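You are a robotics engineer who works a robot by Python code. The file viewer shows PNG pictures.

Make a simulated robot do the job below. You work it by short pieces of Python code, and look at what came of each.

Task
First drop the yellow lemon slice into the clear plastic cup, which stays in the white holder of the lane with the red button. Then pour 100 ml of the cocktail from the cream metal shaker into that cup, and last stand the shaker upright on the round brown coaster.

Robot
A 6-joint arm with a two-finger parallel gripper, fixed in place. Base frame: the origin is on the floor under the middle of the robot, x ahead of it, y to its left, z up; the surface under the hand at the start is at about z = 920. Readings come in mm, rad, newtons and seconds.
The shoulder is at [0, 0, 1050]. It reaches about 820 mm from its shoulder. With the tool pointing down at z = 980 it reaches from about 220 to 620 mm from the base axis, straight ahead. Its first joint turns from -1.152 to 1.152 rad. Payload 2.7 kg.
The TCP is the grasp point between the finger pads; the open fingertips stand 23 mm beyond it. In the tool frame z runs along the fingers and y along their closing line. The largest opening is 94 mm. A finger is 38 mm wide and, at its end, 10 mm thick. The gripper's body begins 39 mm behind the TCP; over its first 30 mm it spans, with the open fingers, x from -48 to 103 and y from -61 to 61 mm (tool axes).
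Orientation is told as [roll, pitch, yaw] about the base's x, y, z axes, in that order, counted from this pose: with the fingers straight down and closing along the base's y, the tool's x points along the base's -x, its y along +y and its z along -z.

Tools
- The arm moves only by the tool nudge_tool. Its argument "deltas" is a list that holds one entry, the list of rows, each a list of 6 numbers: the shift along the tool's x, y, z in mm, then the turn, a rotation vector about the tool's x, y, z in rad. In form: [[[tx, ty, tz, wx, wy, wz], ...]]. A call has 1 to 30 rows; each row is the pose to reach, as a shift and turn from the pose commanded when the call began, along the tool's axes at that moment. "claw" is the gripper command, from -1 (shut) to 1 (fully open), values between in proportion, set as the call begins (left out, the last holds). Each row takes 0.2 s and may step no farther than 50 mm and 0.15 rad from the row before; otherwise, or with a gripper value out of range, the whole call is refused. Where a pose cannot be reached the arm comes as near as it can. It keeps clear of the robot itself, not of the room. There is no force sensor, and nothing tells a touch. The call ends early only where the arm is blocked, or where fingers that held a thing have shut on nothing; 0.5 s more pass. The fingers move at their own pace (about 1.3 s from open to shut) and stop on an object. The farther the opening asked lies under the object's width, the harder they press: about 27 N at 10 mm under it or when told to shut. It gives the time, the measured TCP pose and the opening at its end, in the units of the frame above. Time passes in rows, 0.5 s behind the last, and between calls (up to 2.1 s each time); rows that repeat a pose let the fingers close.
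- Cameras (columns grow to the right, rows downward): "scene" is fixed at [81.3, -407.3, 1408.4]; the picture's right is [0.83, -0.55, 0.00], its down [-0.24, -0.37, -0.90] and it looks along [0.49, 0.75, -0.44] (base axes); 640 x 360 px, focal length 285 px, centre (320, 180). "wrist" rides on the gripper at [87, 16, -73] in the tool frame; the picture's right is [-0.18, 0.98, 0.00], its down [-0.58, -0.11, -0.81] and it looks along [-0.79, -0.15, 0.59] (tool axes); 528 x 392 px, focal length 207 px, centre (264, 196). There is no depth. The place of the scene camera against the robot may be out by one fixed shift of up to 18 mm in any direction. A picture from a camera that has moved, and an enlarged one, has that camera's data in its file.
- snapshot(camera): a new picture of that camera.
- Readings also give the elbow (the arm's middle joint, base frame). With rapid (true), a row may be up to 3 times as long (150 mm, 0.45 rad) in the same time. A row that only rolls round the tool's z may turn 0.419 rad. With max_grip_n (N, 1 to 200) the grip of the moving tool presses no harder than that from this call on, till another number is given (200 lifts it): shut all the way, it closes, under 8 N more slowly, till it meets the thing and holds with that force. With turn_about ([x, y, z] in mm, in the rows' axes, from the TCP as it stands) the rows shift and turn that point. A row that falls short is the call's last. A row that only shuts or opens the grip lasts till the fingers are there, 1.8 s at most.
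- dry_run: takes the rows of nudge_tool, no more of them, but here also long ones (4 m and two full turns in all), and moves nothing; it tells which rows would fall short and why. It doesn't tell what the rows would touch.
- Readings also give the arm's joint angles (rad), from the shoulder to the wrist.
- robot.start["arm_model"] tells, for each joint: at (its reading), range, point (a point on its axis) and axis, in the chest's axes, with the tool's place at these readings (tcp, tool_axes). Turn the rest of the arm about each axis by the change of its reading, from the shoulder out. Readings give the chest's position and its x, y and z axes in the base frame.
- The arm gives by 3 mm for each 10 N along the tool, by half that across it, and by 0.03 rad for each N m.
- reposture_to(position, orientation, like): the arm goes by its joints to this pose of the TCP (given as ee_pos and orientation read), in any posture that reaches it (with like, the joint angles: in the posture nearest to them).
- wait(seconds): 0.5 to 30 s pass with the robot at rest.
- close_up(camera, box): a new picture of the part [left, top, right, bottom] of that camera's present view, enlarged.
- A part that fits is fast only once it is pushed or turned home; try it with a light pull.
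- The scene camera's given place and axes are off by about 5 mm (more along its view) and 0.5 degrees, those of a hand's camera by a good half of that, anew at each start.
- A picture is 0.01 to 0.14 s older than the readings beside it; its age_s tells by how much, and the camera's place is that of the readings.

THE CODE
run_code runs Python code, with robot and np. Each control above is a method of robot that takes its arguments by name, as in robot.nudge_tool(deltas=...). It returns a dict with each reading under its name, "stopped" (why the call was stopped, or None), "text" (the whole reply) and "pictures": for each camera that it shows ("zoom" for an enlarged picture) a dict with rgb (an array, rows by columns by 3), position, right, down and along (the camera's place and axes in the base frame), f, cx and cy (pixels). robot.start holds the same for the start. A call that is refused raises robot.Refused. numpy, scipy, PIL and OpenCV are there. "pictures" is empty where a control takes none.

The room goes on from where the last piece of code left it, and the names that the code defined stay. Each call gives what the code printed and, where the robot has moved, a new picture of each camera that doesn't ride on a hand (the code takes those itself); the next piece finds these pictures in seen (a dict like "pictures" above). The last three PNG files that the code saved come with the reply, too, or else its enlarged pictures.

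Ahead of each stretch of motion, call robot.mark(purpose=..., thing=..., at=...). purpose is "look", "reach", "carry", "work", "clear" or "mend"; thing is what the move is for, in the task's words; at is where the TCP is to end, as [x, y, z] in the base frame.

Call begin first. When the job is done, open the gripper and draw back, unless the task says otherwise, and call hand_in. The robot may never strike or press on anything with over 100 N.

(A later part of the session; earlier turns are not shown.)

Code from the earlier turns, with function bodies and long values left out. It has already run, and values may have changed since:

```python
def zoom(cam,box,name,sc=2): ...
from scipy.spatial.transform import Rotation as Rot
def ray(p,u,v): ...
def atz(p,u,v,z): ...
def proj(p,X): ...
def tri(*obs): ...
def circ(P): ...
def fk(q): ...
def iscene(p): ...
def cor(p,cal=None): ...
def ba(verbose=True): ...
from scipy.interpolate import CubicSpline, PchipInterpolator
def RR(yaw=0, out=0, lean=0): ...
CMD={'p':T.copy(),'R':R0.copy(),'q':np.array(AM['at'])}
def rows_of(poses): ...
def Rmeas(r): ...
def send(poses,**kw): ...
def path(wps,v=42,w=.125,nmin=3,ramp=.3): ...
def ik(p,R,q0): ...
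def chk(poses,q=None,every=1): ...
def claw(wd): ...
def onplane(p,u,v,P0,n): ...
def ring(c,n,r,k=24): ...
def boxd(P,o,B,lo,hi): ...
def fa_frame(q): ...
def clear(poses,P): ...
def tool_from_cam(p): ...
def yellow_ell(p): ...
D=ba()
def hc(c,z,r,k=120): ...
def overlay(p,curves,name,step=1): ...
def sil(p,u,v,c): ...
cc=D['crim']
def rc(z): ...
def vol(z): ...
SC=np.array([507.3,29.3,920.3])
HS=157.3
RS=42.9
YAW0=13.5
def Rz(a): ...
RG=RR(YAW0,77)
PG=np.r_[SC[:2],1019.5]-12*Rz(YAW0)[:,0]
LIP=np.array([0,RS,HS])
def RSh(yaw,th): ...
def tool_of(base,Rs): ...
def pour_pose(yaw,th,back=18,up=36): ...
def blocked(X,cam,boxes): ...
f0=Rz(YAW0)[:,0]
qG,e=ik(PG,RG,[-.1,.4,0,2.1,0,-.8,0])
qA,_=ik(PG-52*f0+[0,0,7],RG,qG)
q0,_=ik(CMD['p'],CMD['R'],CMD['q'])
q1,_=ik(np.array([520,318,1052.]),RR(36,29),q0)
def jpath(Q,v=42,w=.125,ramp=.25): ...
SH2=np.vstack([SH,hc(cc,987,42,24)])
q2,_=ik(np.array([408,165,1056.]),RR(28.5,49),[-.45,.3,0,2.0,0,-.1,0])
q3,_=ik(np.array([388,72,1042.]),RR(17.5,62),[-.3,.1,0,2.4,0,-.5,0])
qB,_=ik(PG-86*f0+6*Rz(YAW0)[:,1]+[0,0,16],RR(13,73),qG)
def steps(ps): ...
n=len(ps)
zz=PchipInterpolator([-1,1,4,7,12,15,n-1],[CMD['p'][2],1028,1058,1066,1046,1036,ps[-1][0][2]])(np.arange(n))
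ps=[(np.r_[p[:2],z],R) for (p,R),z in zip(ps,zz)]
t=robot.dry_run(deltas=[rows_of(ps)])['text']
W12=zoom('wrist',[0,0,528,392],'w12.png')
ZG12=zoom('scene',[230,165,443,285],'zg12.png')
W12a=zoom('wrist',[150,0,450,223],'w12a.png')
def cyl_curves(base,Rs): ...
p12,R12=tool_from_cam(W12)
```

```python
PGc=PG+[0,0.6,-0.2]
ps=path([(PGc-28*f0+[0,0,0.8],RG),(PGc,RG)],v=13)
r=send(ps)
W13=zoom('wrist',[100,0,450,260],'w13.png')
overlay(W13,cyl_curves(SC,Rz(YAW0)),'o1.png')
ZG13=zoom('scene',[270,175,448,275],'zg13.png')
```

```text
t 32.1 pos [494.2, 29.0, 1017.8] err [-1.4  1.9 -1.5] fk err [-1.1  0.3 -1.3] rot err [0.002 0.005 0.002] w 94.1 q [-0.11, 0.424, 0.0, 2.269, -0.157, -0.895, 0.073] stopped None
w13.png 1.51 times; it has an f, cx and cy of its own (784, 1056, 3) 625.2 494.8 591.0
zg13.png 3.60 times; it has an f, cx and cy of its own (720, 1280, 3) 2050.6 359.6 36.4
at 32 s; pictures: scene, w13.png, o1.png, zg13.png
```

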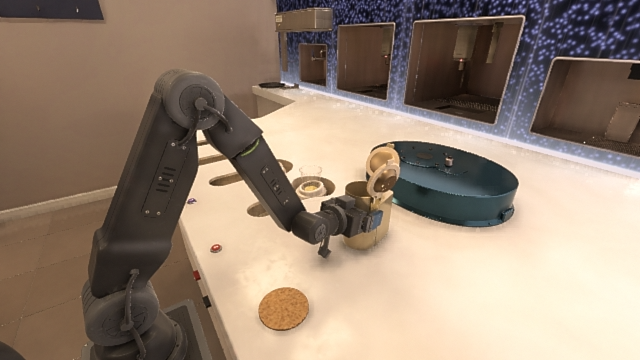

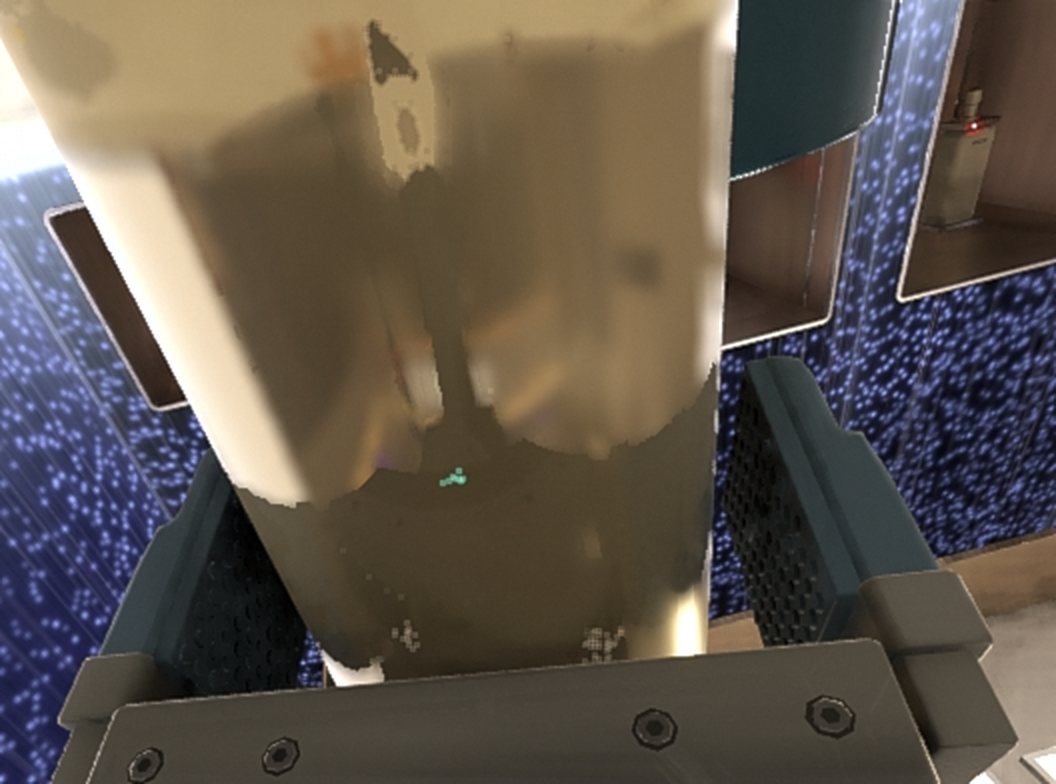

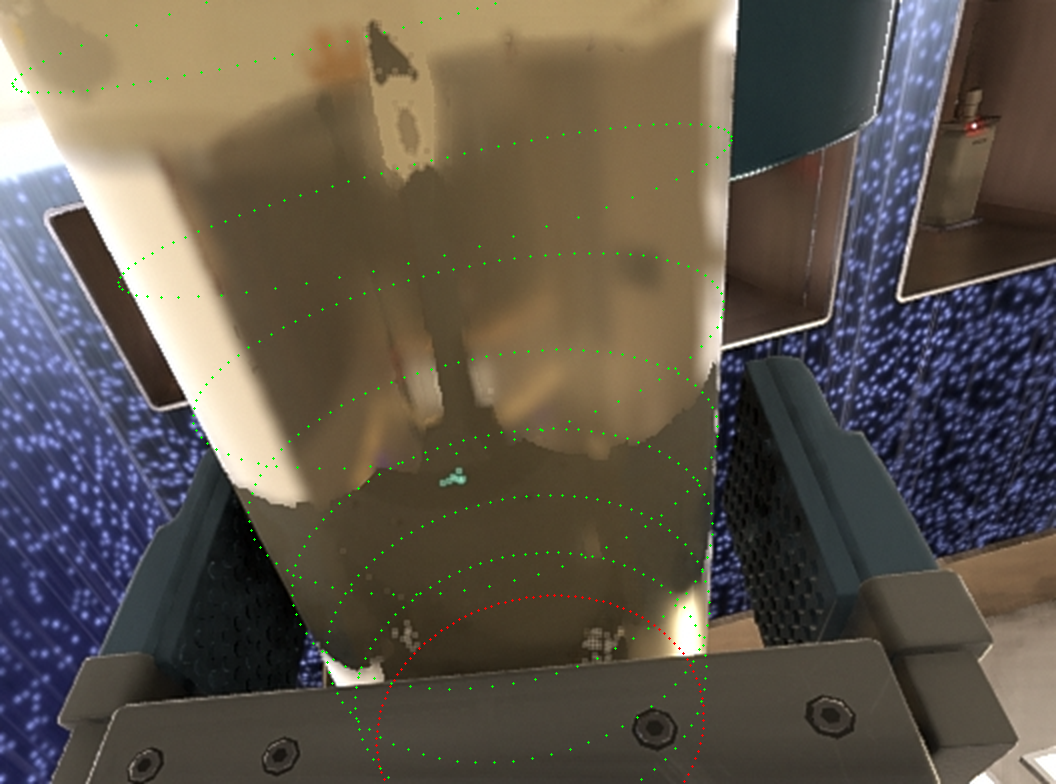

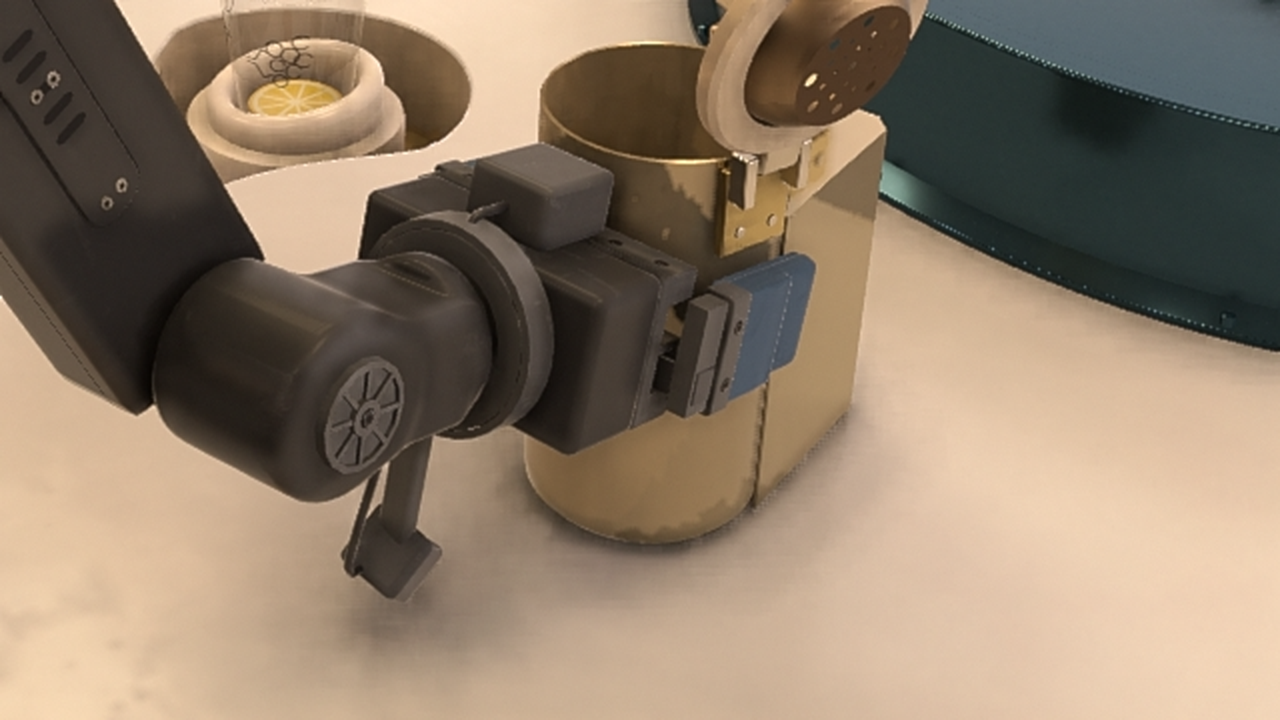

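```python
PGc=PGc+1.2*f0+[0,-.5,0]
r=send([(PGc,RG)]*3,claw=-1)
W14=zoom('wrist',[100,0,450,260],'w14.png')
ZG14=zoom('scene',[270,135,483,255],'zg14.png')
overlay(W14,cyl_curves(SC,Rz(YAW0)),'o1.png')
```

```text
t 33.5 pos [495.5, 28.0, 1019.3] err [-1.3  1.1  0. ] fk err [-0.8  1.3 -0.3] rot err [ 0.001 -0.001 -0.002] w 86.2 q [-0.112, 0.426, 0.0, 2.264, -0.154, -0.897, 0.07] stopped None
w14.png 1.51 times; it has an f, cx and cy of its own (784, 1056, 3) 625.2 494.8 591.0
zg14.png 3.00 times; it has an f, cx and cy of its own (720, 1280, 3) 1711.0 301.0 270.0
at 34 s; pictures: scene, w14.png, zg14.png, o1.png
```

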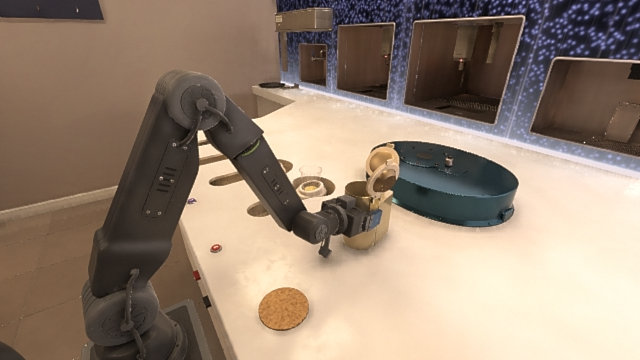

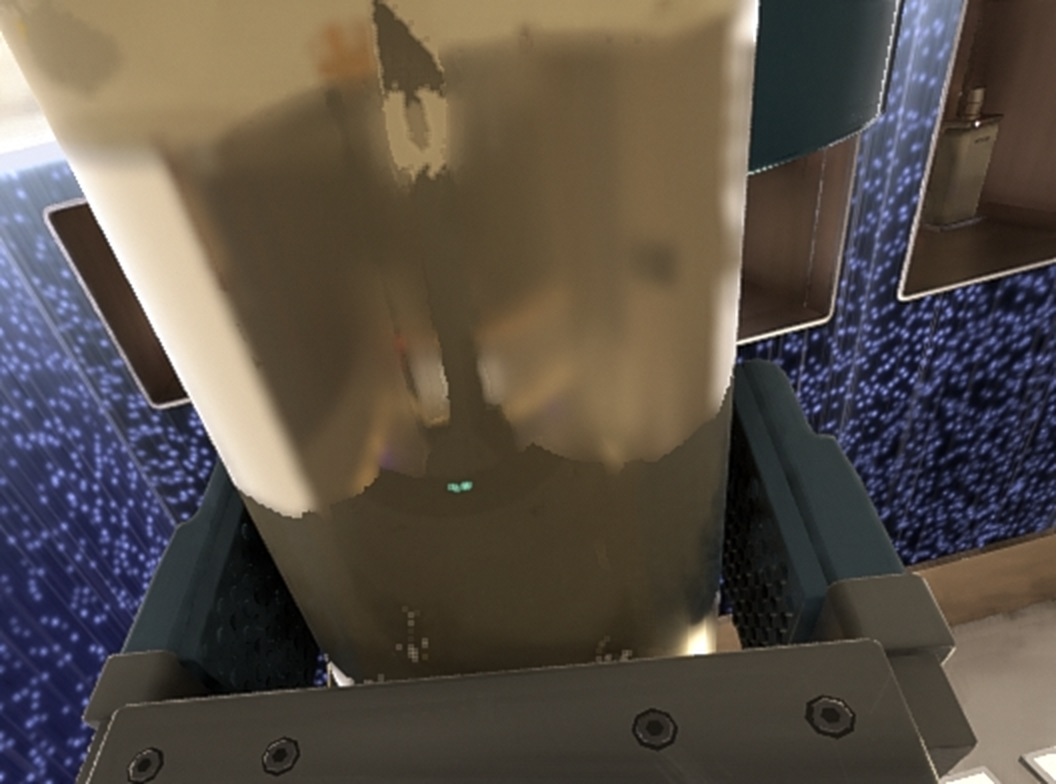

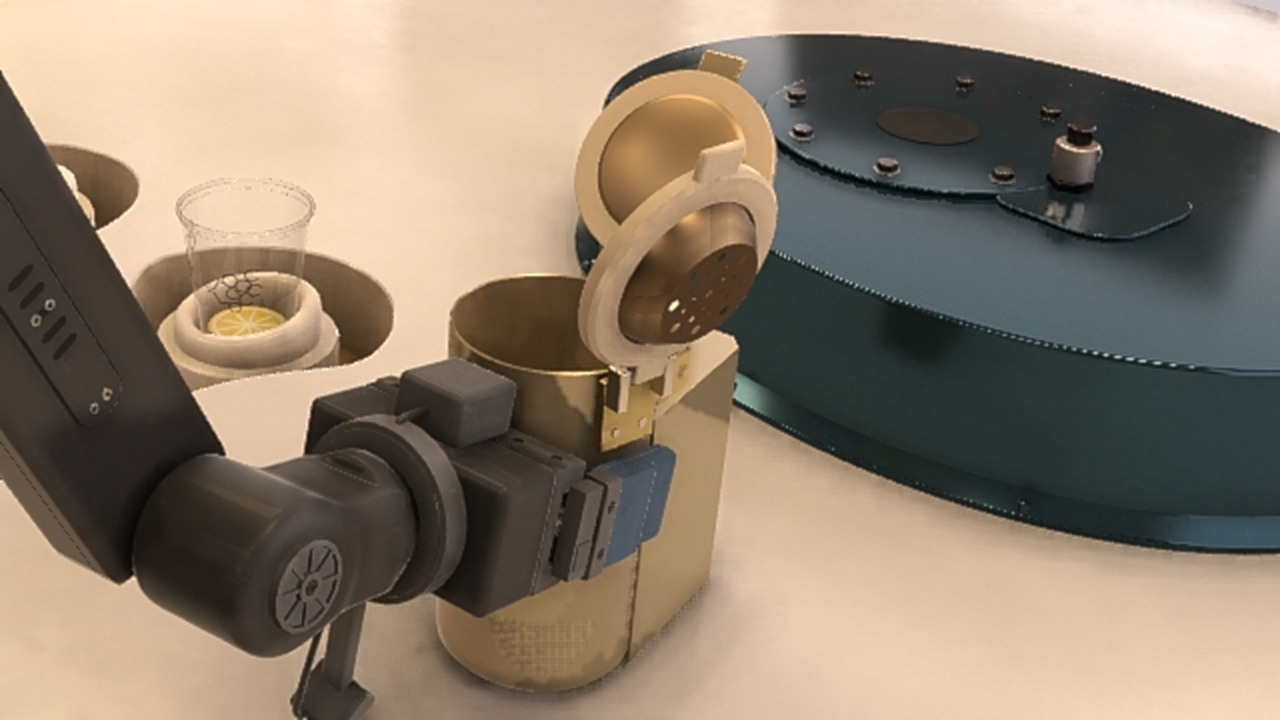

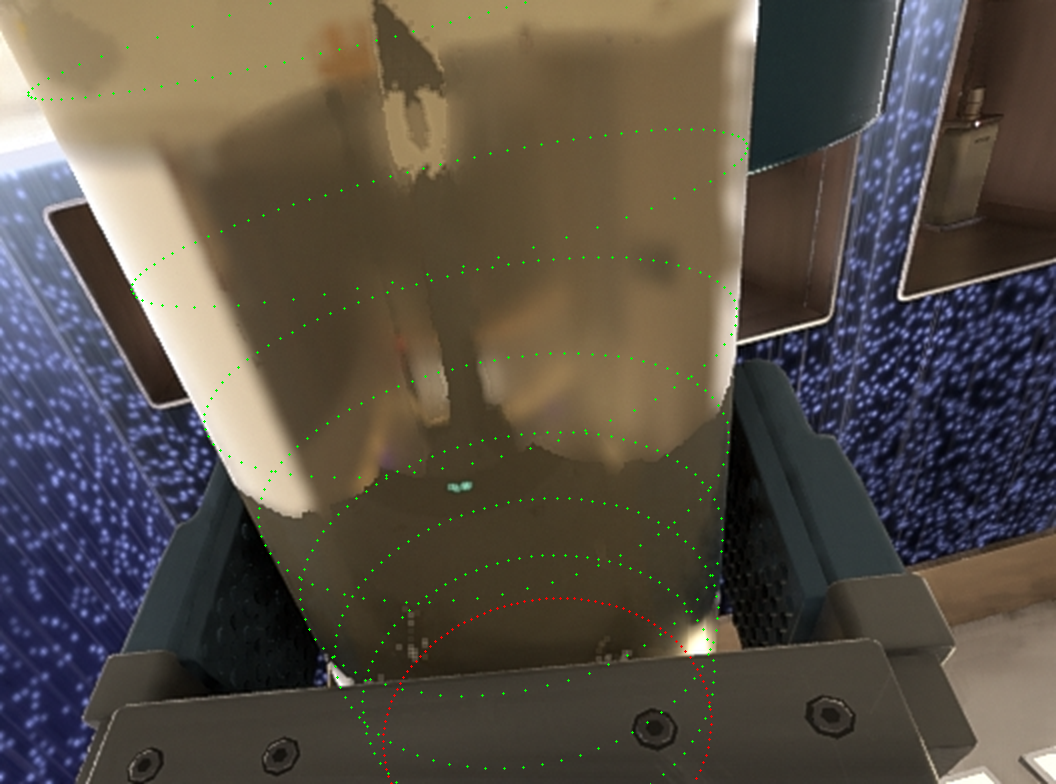

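```python
def meas(r,pic):
    q=np.array(r['joint angles']);a=tool_from_cam(pic);f=fk(q)
    return (np.array(r['ee_pos'])+2*f[0]+a[0])/4,Rot.from_matrix([Rmeas(r),f[1],f[1],a[1]]).mean().as_matrix()
pm,Rm=meas(r,W14);print(pm,Rot.from_matrix(Rm@RG.T).as_rotvec())
SC1=SC+[-.4,1.1,0]
GR={'R':Rz(YAW0).T@Rm,'p':Rz(YAW0).T@(pm-SC1)};print(GR)
PY=19
robot.mark(purpose='carry',thing='cream metal shaker',at=[float(a) for a in tool_of(*pour_pose(PY,45,26,58))[0].round()])
ps=path([(PGc+[0,2,16],RG),(PGc+[3,25,30],RG)],v=9)
r=send(ps)
W15=zoom('wrist',[100,0,450,260],'w15.png')
ZG15=zoom('scene',[270,125,483,245],'zg15.png')
def shaker_now(r,pic):
    p,R=meas(r,pic);Rs=R@GR['R'].T;return p-Rs@GR['p'],Rs
b,Rs=shaker_now(r,W15);print(b,Rs[:,2])
overlay(W15,cyl_curves(b,Rs),'o1.png');overlay(ZG15,cyl_curves(b,Rs)[:2]+[(np.array([b+Rs@Rz(YAW0).T@(D[k]-SC) for k in('tabL','tabR','blk1','blk2')]),(0,0,255))],'o2.png')
```

```text
[ 495.872   27.735 1018.919] [ 0.002 -0.    -0.001]
{'R': array([[-0.224,  0.001,  0.975],
       [ 0.002,  1.   , -0.001],
       [-0.975,  0.002, -0.224]]), 'p': array([-11.345,  -0.017,  98.619])}
t 35.4 pos [499.5, 52.8, 1048.4] err [-0.3  0.9 -0.9] fk err [-1.6  0.1 -0.5] rot err [ 0.001  0.003 -0.002] w 86.2 q [-0.185, 0.344, 0.0, 2.234, -0.066, -0.777, 0.038] stopped None
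w15.png 1.51 times; it has an f, cx and cy of its own (784, 1056, 3) 625.2 494.8 591.0
zg15.png 3.00 times; it has an f, cx and cy of its own (720, 1280, 3) 1711.0 301.0 330.0
[509.265  54.71  950.158] [0.004 0.001 1.   ]
at 35 s; pictures: scene, zg15.png, o1.png, o2.png
```

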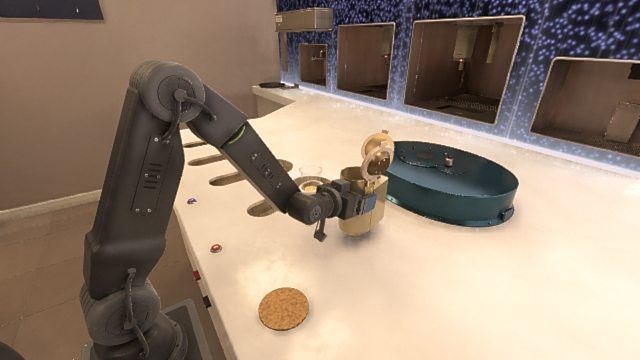

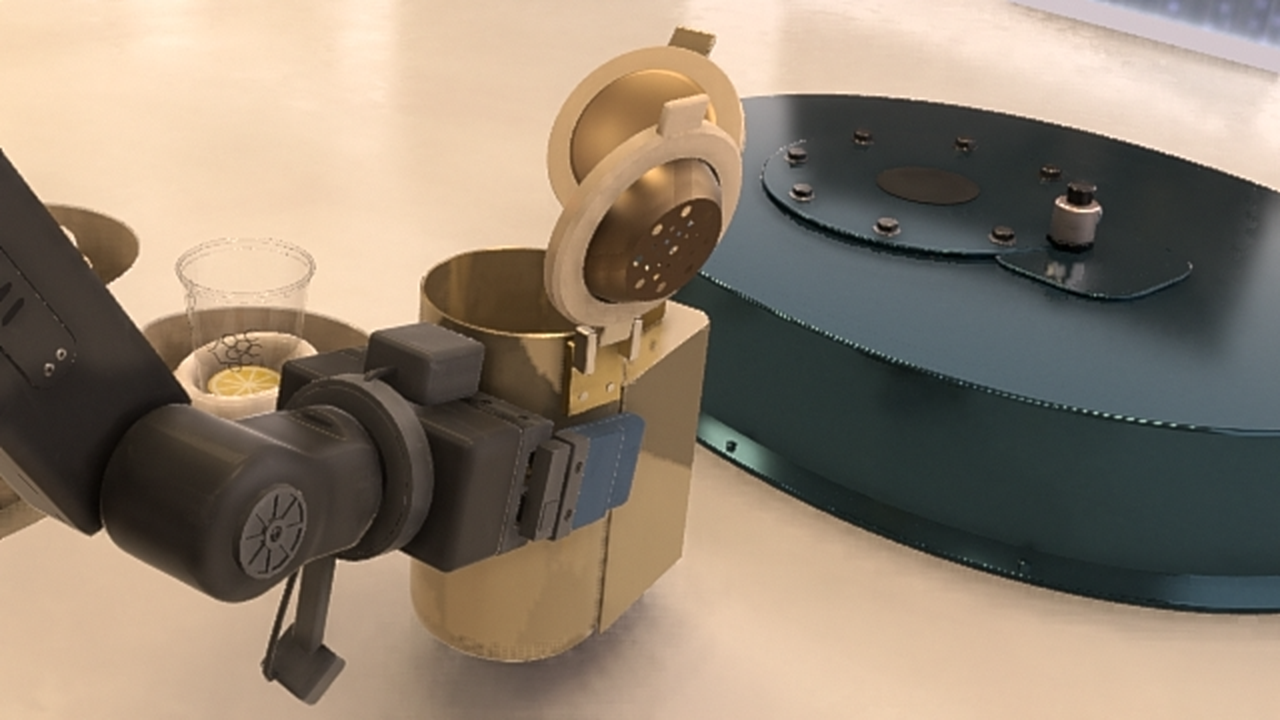

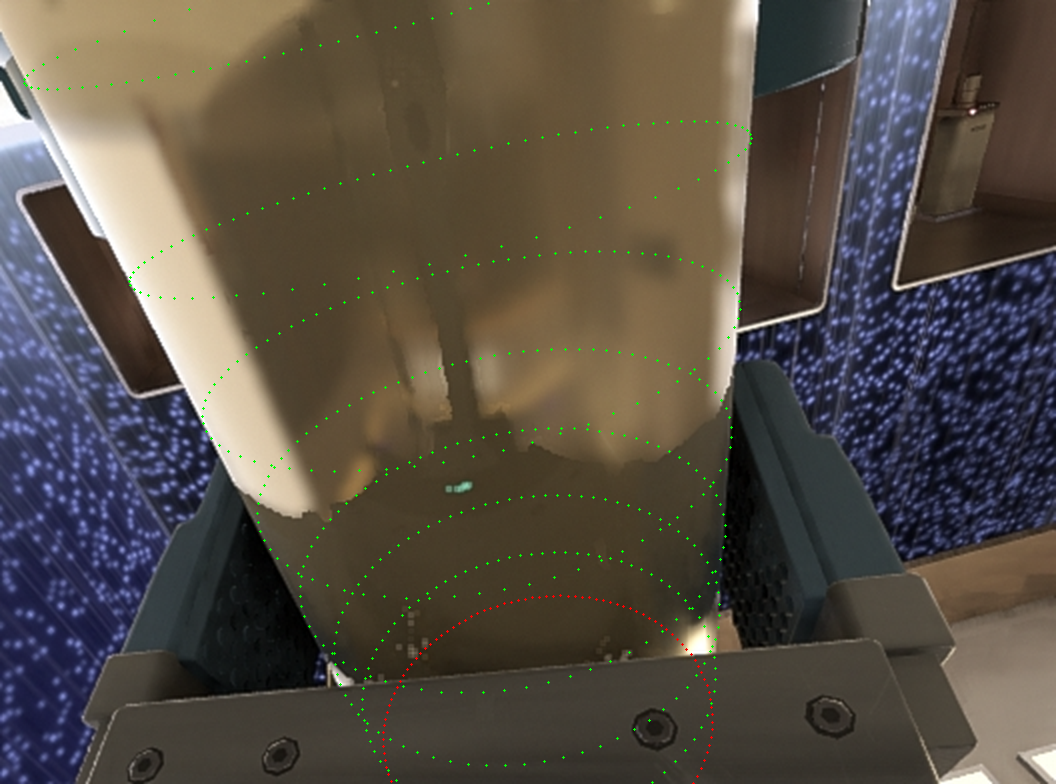

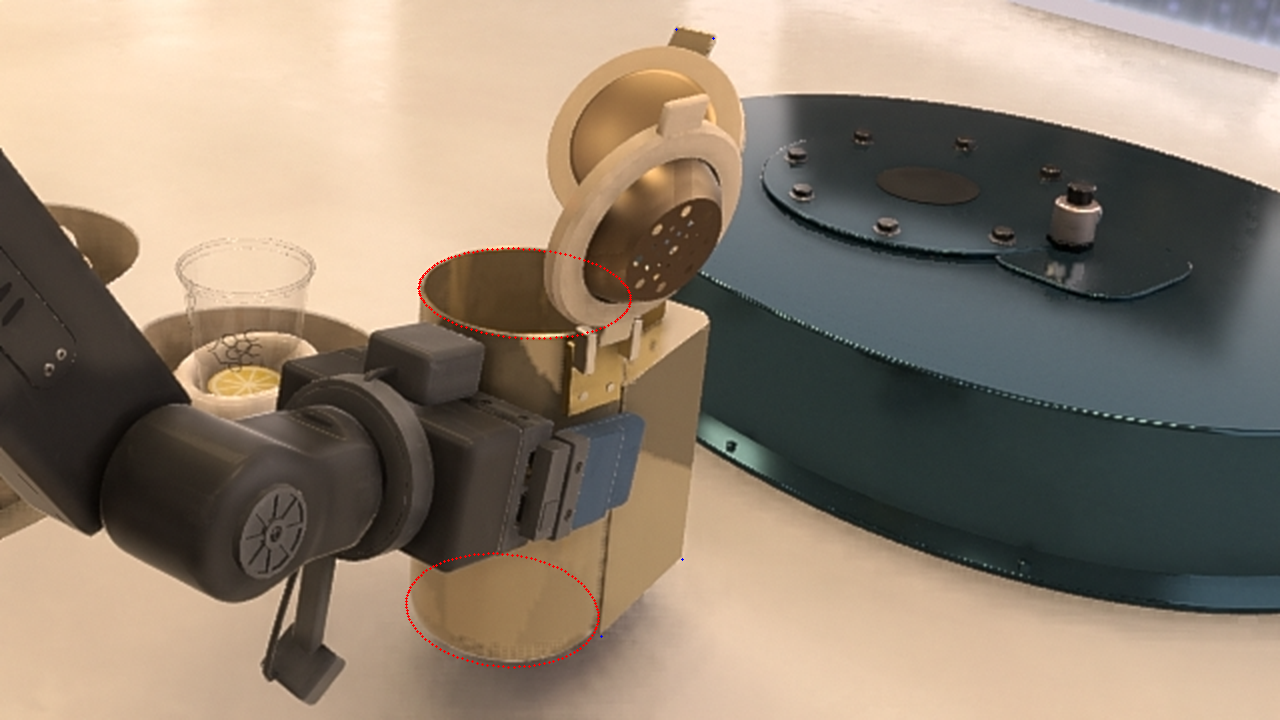

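```python
CUPP=np.vstack([hc(cc,988,42,60),hc(cc,960,37,40),hc(cc,935,46,40),hc(cc,920,56,40)])
def cyl_d(P,b,Rs):
    L=(P-b)@Rs;return np.hypot(np.maximum(0,np.hypot(L[:,0],L[:,1])-RS),np.maximum(0,np.maximum(-L[:,2],L[:,2]-HS))).min()
def pour_clear(poses):
    q=CMD['q']
    for p,R in poses:
        Rs=R@GR['R'].T;b=p-Rs@GR['p'];q,e=ik(p,R,q);o,B=fa_frame(q)
        lip=b+Rs@LIP;low=min((b+Rs@x)[2] for x in ([0,44,0],[100,40,0],[0,-44,0]))
        falow=min((o+B@[33,72,s_])[2] for s_ in(-36,36))
        print(p.round(),'tilt',round(np.degrees(np.arccos(Rs[2,2])),1),'lip',(lip-[cc[0],cc[1],987.5]).round(),'low',round(low),'cyl',round(cyl_d(CUPP,b,Rs),1),'blk',round(boxd(CUPP,b,Rs,[12,-44,0],[100,44,130])),'fing',round(boxd(CUPP,p,R,[-19,43,-26],[19,56,23]),1),'body',round(boxd(CUPP,p,R,[-26,-61,-95],[26,61,-26])),'drum',round(np.linalg.norm((b+Rs@[100,-40,0])[:2]-[1021,121])-298),'fa low',round(falow),'e',round(e,1))
def PP(th,back,up,yaw=None): return tool_of(*pour_pose(PY if yaw is None else yaw,th,back,up))
ps=path([PP(7,135,119,16),PP(28,52,90,18.5),PP(53,21,51)],v=22,w=.075,ramp=.22)
steps(ps);pour_clear(ps);print()
pour_clear([PP(58,18,42),PP(62,18,37),PP(67,18,33)])
print(robot.dry_run(deltas=[rows_of(ps)])['text'])
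```

```text
24 max step 25.3 0.083
[ 501.   52. 1049.] tilt 0.1 lip [ -66. -267.  120.] low 951 cyl 217.1 blk 191 fing 221.4 body 244 drum 113 fa low 1038 e 0.0
[ 505.   56. 1050.] tilt 0.3 lip [ -62. -263.  121.] low 951 cyl 213.1 blk 188 fing 217.0 body 239 drum 108 fa low 1039 e 0.0
[ 516.   65. 1050.] tilt 0.6 lip [ -51. -254.  121.] low 951 cyl 203.7 blk 182 fing 206.7 body 227 drum 96 fa low 1040 e 0.0
[ 532.   78. 1051.] tilt 1.0 lip [ -35. -240.  122.] low 952 cyl 189.1 blk 173 fing 191.1 body 210 drum 77 fa low 1042 e 0.0
[ 551.   95. 1052.] tilt 1.2 lip [ -17. -223.  122.] low 953 cyl 172.0 blk 162 fing 173.2 body 189 drum 56 fa low 1044 e 0.0
[ 569.  112. 1053.] tilt 1.5 lip [   1. -205.  123.] low 953 cyl 156.0 blk 150 fing 156.3 body 169 drum 37 fa low 1047 e 0.0
[ 584.  129. 1053.] tilt 1.9 lip [  15. -188.  123.] low 953 cyl 141.4 blk 138 fing 141.2 body 151 drum 21 fa low 1049 e 0.0
[ 595.  145. 1053.] tilt 2.6 lip [  27. -171.  122.] low 953 cyl 128.7 blk 127 fing 127.6 body 134 drum 9 fa low 1052 e 0.0
[ 603.  161. 1053.] tilt 3.9 lip [  34. -154.  122.] low 952 cyl 117.3 blk 116 fing 115.0 body 119 drum 1 fa low 1056 e 0.0
[ 607.  176. 1053.] tilt 5.8 lip [  37. -138.  120.] low 951 cyl 107.1 blk 106 fing 102.6 body 105 drum -3 fa low 1060 e 0.0
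[ 608.  191. 1053.] tilt 8.6 lip [  36. -120.  117.] low 949 cyl 97.7 blk 97 fing 89.8 body 92 drum -3 fa low 1064 e 0.0
[ 605.  207. 1052.] tilt 12.3 lip [  33. -102.  113.] low 947 cyl 87.2 blk 87 fing 75.7 body 78 drum 0 fa low 1067 e 0.0
[ 602.  222. 1050.] tilt 16.6 lip [ 28. -83. 107.] low 943 cyl 74.2 blk 74 fing 61.6 body 65 drum 3 fa low 1070 e 0.0
[ 598.  235. 1048.] tilt 21.2 lip [ 22. -67. 100.] low 941 cyl 62.5 blk 62 fing 49.4 body 54 drum 7 fa low 1071 e 0.0
[ 595.  245. 1047.] tilt 25.9 lip [ 18. -54.  93.] low 939 cyl 53.6 blk 53 fing 40.5 body 45 drum 9 fa low 1071 e 0.0
[ 593.  252. 1045.] tilt 30.5 lip [ 15. -45.  86.] low 938 cyl 48.1 blk 48 fing 35.0 body 40 drum 9 fa low 1071 e 0.0
[ 592.  258. 1044.] tilt 34.9 lip [ 13. -37.  80.] low 937 cyl 43.1 blk 43 fing 30.0 body 34 drum 10 fa low 1070 e 0.0
[ 591.  263. 1042.] tilt 39.1 lip [ 11. -31.  73.] low 938 cyl 38.5 blk 38 fing 25.4 body 29 drum 10 fa low 1068 e 0.0
[ 589.  267. 1041.] tilt 43.3 lip [  9. -26.  67.] low 939 cyl 34.4 blk 34 fing 21.3 body 25 drum 11 fa low 1066 e 0.0
[ 588.  270. 1039.] tilt 47.1 lip [  8. -22.  60.] low 940 cyl 31.3 blk 31 fing 18.2 body 21 drum 11 fa low 1063 e 0.0
[ 588.  271. 1038.] tilt 50.2 lip [  7. -20.  55.] low 941 cyl 29.2 blk 29 fing 16.2 body 19 drum 10 fa low 1061 e 0.0
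[ 588.  271. 1038.] tilt 52.1 lip [  7. -20.  52.] low 942 cyl 28.2 blk 28 fing 15.1 body 17 drum 10 fa low 1059 e 0.0
[ 588.  271. 1037.] tilt 52.9 lip [  7. -20.  51.] low 943 cyl 27.8 blk 27 fing 14.7 body 17 drum 10 fa low 1059 e 0.0
[ 588.  271. 1037.] tilt 53.0 lip [  7. -20.  51.] low 943 cyl 27.7 blk 27 fing 14.7 body 17 drum 10 fa low 1058 e 0.0

[ 587.  274. 1035.] tilt 58.0 lip [  6. -17.  42.] low 945 cyl 22.5 blk 22 fing 9.5 body 11 drum 11 fa low 1053 e 0.0
[ 586.  275. 1035.] tilt 62.0 lip [  6. -17.  37.] low 950 cyl 21.0 blk 21 fing 8.4 body 9 drum 10 fa low 1051 e 0.0
[ 586.  276. 1037.] tilt 67.0 lip [  6. -17.  33.] low 958 cyl 20.6 blk 20 fing 9.6 body 8 drum 11 fa low 1050 e 0.0
every row is in reach
at 35 s; pictures: scene
```

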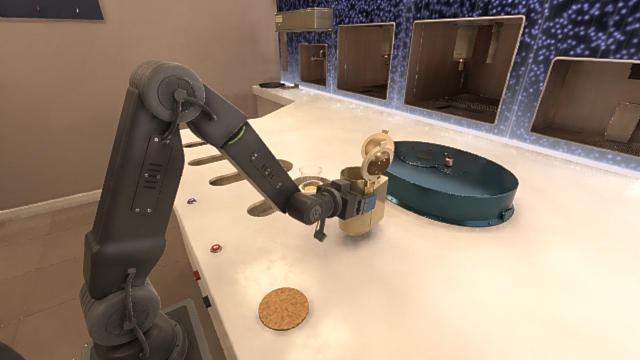

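```python
PY=17
ps=path([(np.array([538,165,1053.]),PP(7,0,0,15)[1]),(np.array([573,245,1047.]),PP(28,0,0,16.5)[1]),PP(53,21,51)],v=22,w=.075,ramp=.22)
steps(ps);pour_clear(ps[::3]+ps[-1:])
r=send(ps)
def state(r,pic):
    b,Rs=shaker_now(r,pic);th=np.degrees(np.arccos(Rs[2,2]));lip=b+Rs@LIP-[cc[0],cc[1],987.5]
    print('tilt',round(th,2),'lip fwd/left/up',(Rz(PY).T@lip).round(1));return b,Rs
W16=zoom('wrist',[0,0,528,392],'w16.png')
b,Rs=state(r,W16)
ZG16=zoom('scene',[245,115,405,205],'zg16.png')
overlay(W16,cyl_curves(b,Rs)+[(hc(cc,932,rc(932)),(0,0,255)),(hc(cc,987,42),(255,0,255))],'o1.png')
```

```text
21 max step 22.0 0.083
[ 500.   53. 1049.] tilt 0.2 lip [ -67. -266.  120.] low 951 cyl 216.9 blk 191 fing 221.2 body 244 drum 113 fa low 1038 e 0.0
[ 512.   90. 1051.] tilt 1.7 lip [ -56. -228.  121.] low 952 cyl 181.5 blk 159 fing 184.0 body 207 drum 96 fa low 1045 e 0.0
[ 532.  150. 1053.] tilt 5.1 lip [ -37. -164.  120.] low 951 cyl 125.6 blk 111 fing 123.6 body 147 drum 71 fa low 1057 e 0.0
[ 556.  207. 1051.] tilt 15.0 lip [ -17. -100.  109.] low 945 cyl 81.4 blk 75 fing 69.4 body 90 drum 47 fa low 1069 e 0.0
[ 574.  247. 1047.] tilt 29.0 lip [ -2. -51.  90.] low 939 cyl 49.4 blk 47 fing 35.7 body 49 drum 28 fa low 1075 e 0.0
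[ 582.  264. 1042.] tilt 41.9 lip [  4. -28.  70.] low 939 cyl 35.8 blk 35 fing 22.6 body 29 drum 19 fa low 1071 e 0.0
[ 584.  271. 1038.] tilt 51.8 lip [  6. -20.  53.] low 942 cyl 28.4 blk 28 fing 15.3 body 18 drum 14 fa low 1064 e 0.0
[ 584.  271. 1037.] tilt 53.0 lip [  6. -20.  51.] low 943 cyl 27.7 blk 27 fing 14.6 body 17 drum 14 fa low 1062 e 0.0
t 40.1 pos [583.7, 271.1, 1037.6] err [-0.7  0.4  0.1] fk err [-1.1  0.3  0. ] rot err [ 0.001  0.003 -0.002] w 86.2 q [-0.614, 0.745, 0.0, 1.496, 0.836, -0.698, -1.562] stopped None
w16.png 1.00 times; it has an f, cx and cy of its own (784, 1056, 3) 414.6 528.0 392.0
tilt 52.87 lip fwd/left/up [ -0.8 -20.6  51. ]
zg16.png 4.00 times; it has an f, cx and cy of its own (720, 1280, 3) 2281.4 600.0 520.0
at 40 s; pictures: scene, w16.png, zg16.png, o1.png
```

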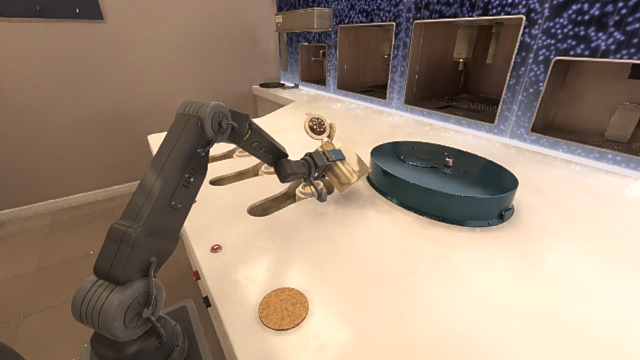

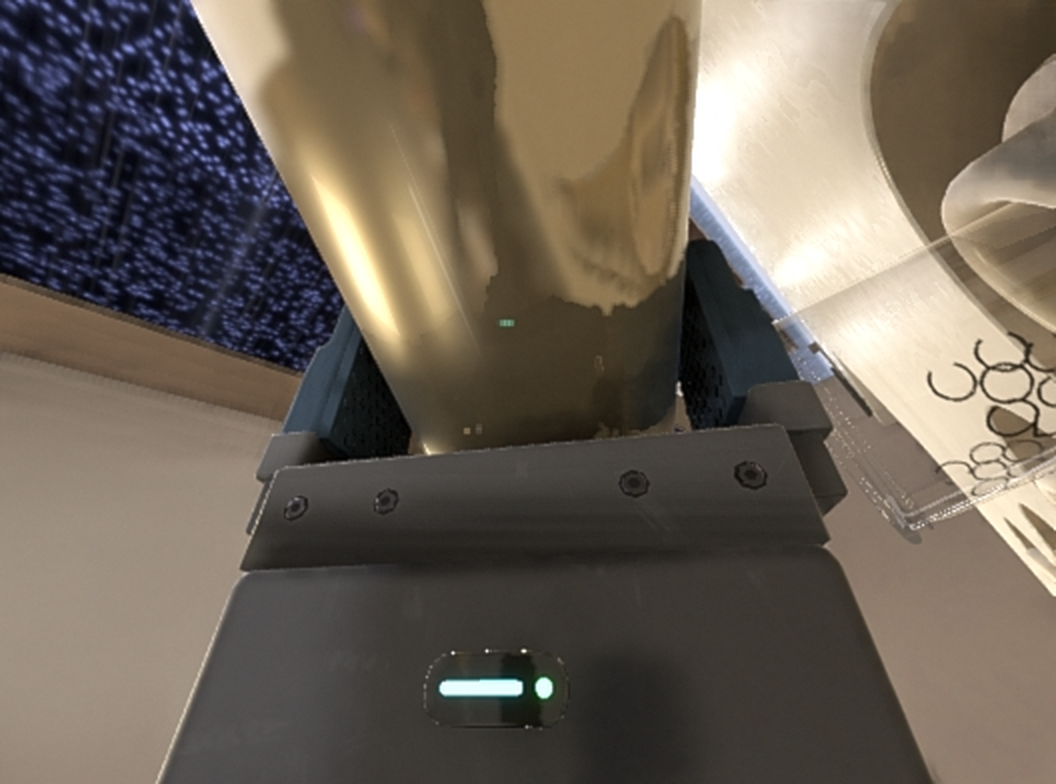

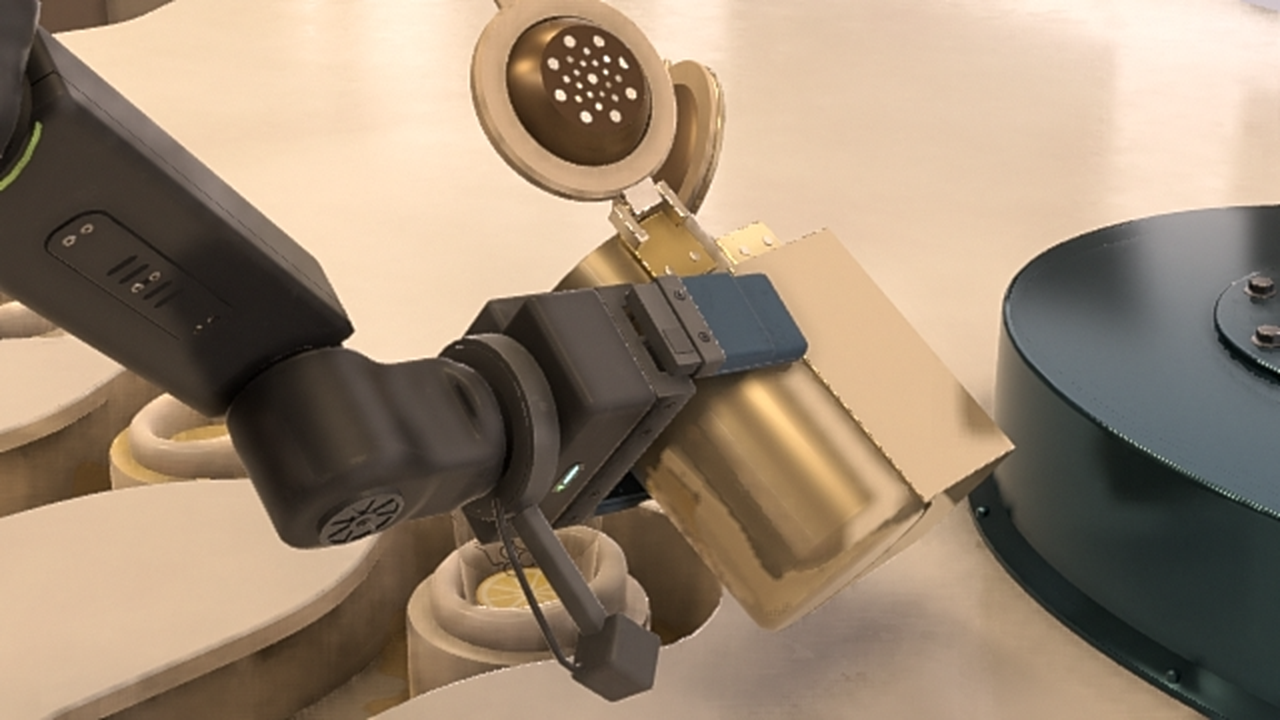

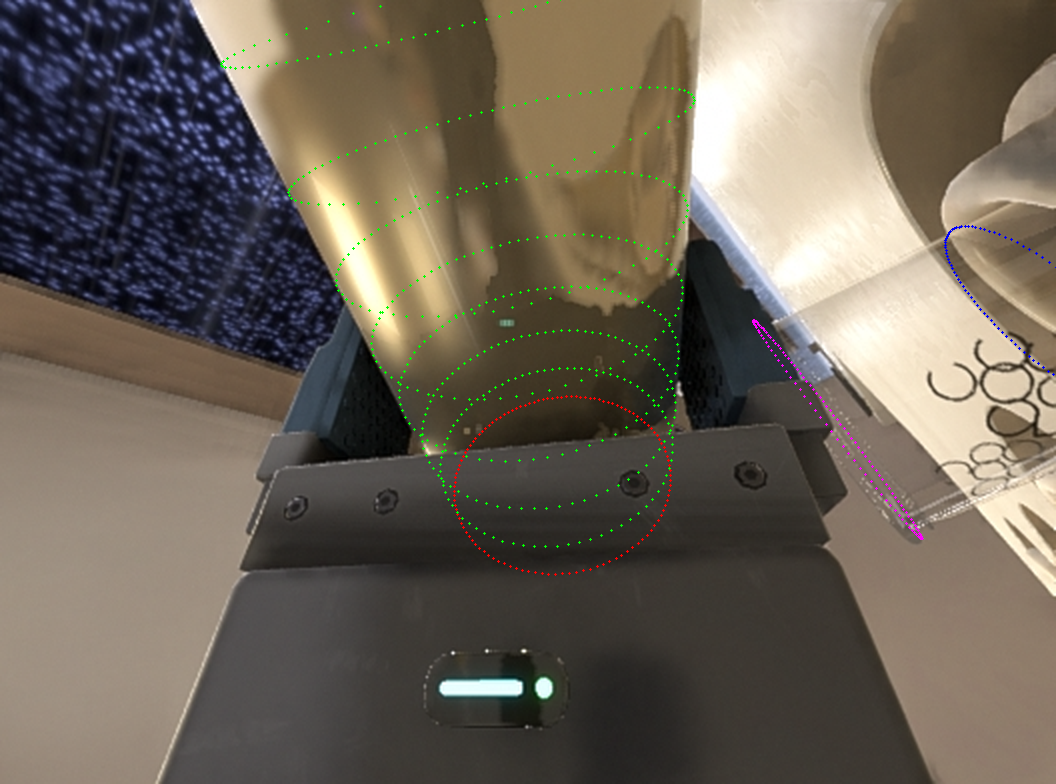

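```python
def up_of(th): return float(np.interp(th,[53,58,62,67,72],[51,42.5,37.5,34,32]))
def back_of(th): return float(np.interp(th,[53,59],[21,17]))
TH=53.
def tilt_rows(ths): return [PP(t,back_of(t),up_of(t)) for t in ths]
robot.mark(purpose='work',thing='pour cocktail from the shaker into the clear plastic cup',at=[float(a) for a in tilt_rows([66.5])[0][0].round()])
ths=[53.6,55,56.7,58.3,59.6,60.6,61.4,62,62.5,62.9,63.3,63.7]
r=send(tilt_rows(ths));TH=ths[-1]
WB=[330,90,528,300]
Wp=zoom('wrist',WB,'p1.png')
b,Rs=state(r,Wp)
Zp=zoom('scene',[260,160,367,220],'p2.png')
Wp2=zoom('wrist',[0,0,528,392],'p3.png')
```

```text
t 42.9 pos [581.6, 277.1, 1035.7] err [-1.3  1.5 -0.6] fk err [-0.6  0.1 -0.8] rot err [ 0.001  0.004 -0.001] w 86.2 q [-0.63, 0.768, 0.0, 1.484, 0.84, -0.757, -1.738] stopped None
p1.png 1.87 times; it has an f, cx and cy of its own (784, 1056, 3) 774.0 70.4 395.8
tilt 63.52 lip fwd/left/up [ -0.5 -16.5  35.7]
p2.png 5.98 times; it has an f, cx and cy of its own (720, 1280, 3) 3411.4 717.8 240.4
p3.png 1.00 times; it has an f, cx and cy of its own (784, 1056, 3) 414.6 528.0 392.0
at 43 s; pictures: scene, p1.png, p2.png, p3.png
```

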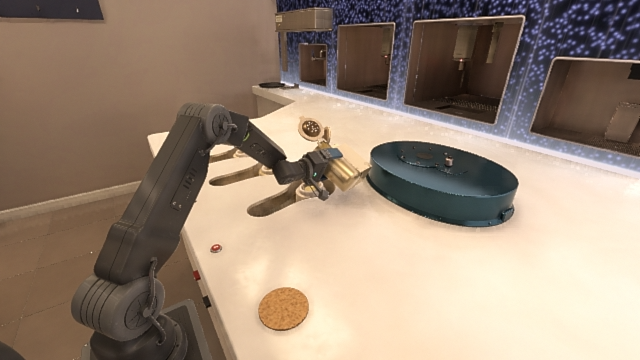

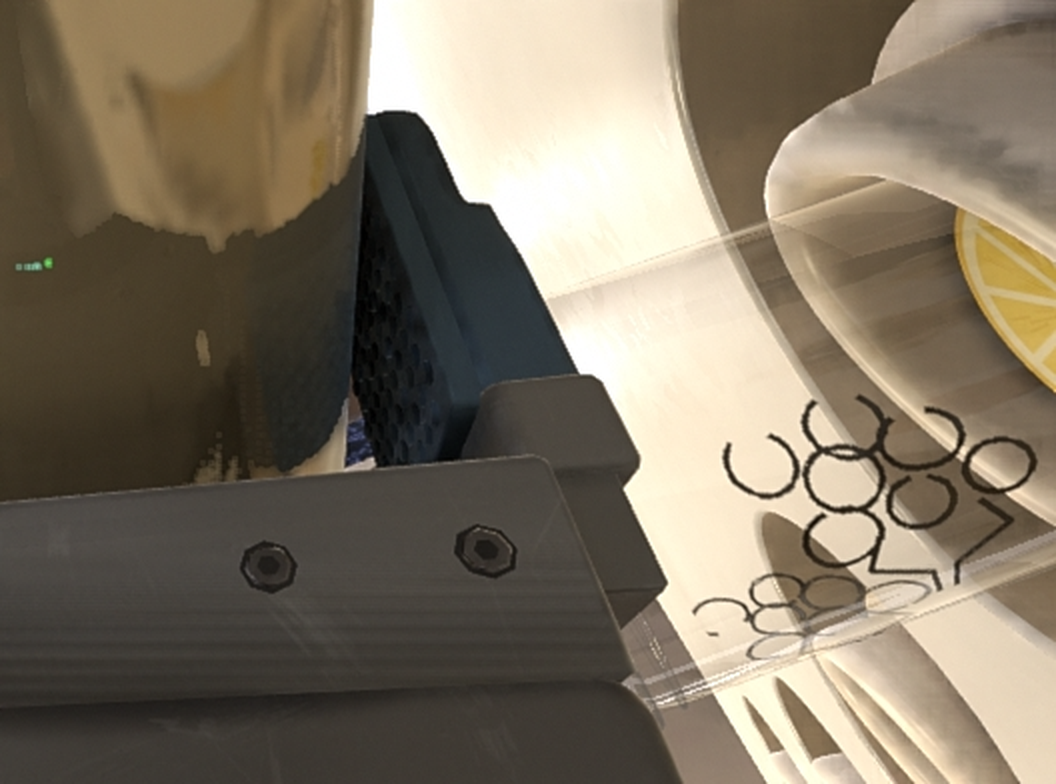

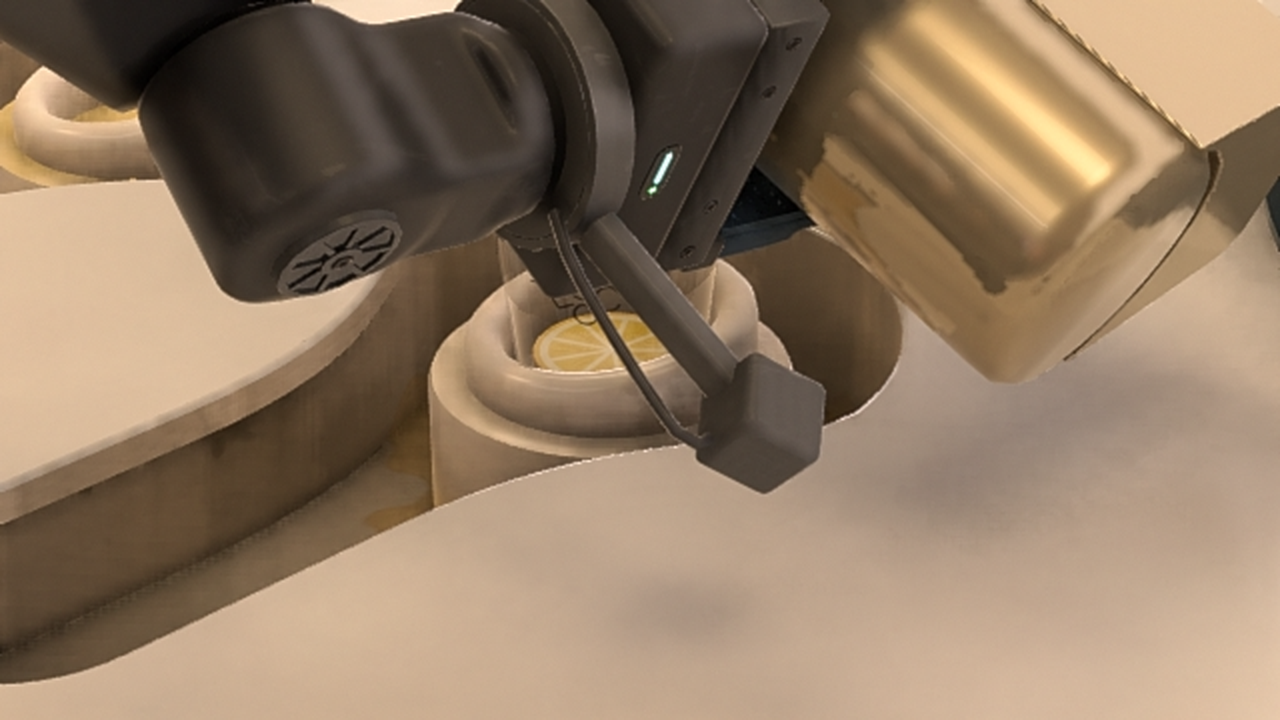

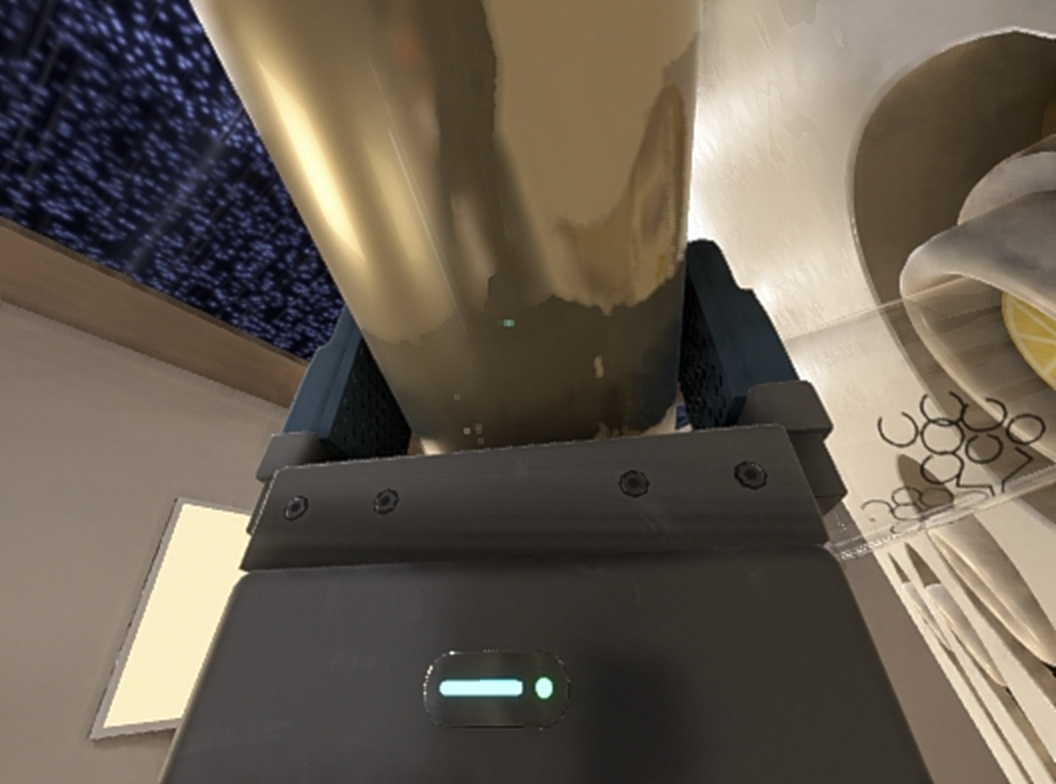

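```python
REF=Wp
Wp=zoom('wrist',WB,'p1.png')
Zp=zoom('scene',[260,160,367,220],'p2.png')
```

```text
p1.png 1.87 times; it has an f, cx and cy of its own (784, 1056, 3) 774.0 70.4 395.8
p2.png 5.98 times; it has an f, cx and cy of its own (720, 1280, 3) 3411.4 717.8 240.4
at 43 s; pictures: p1.png, p2.png
```

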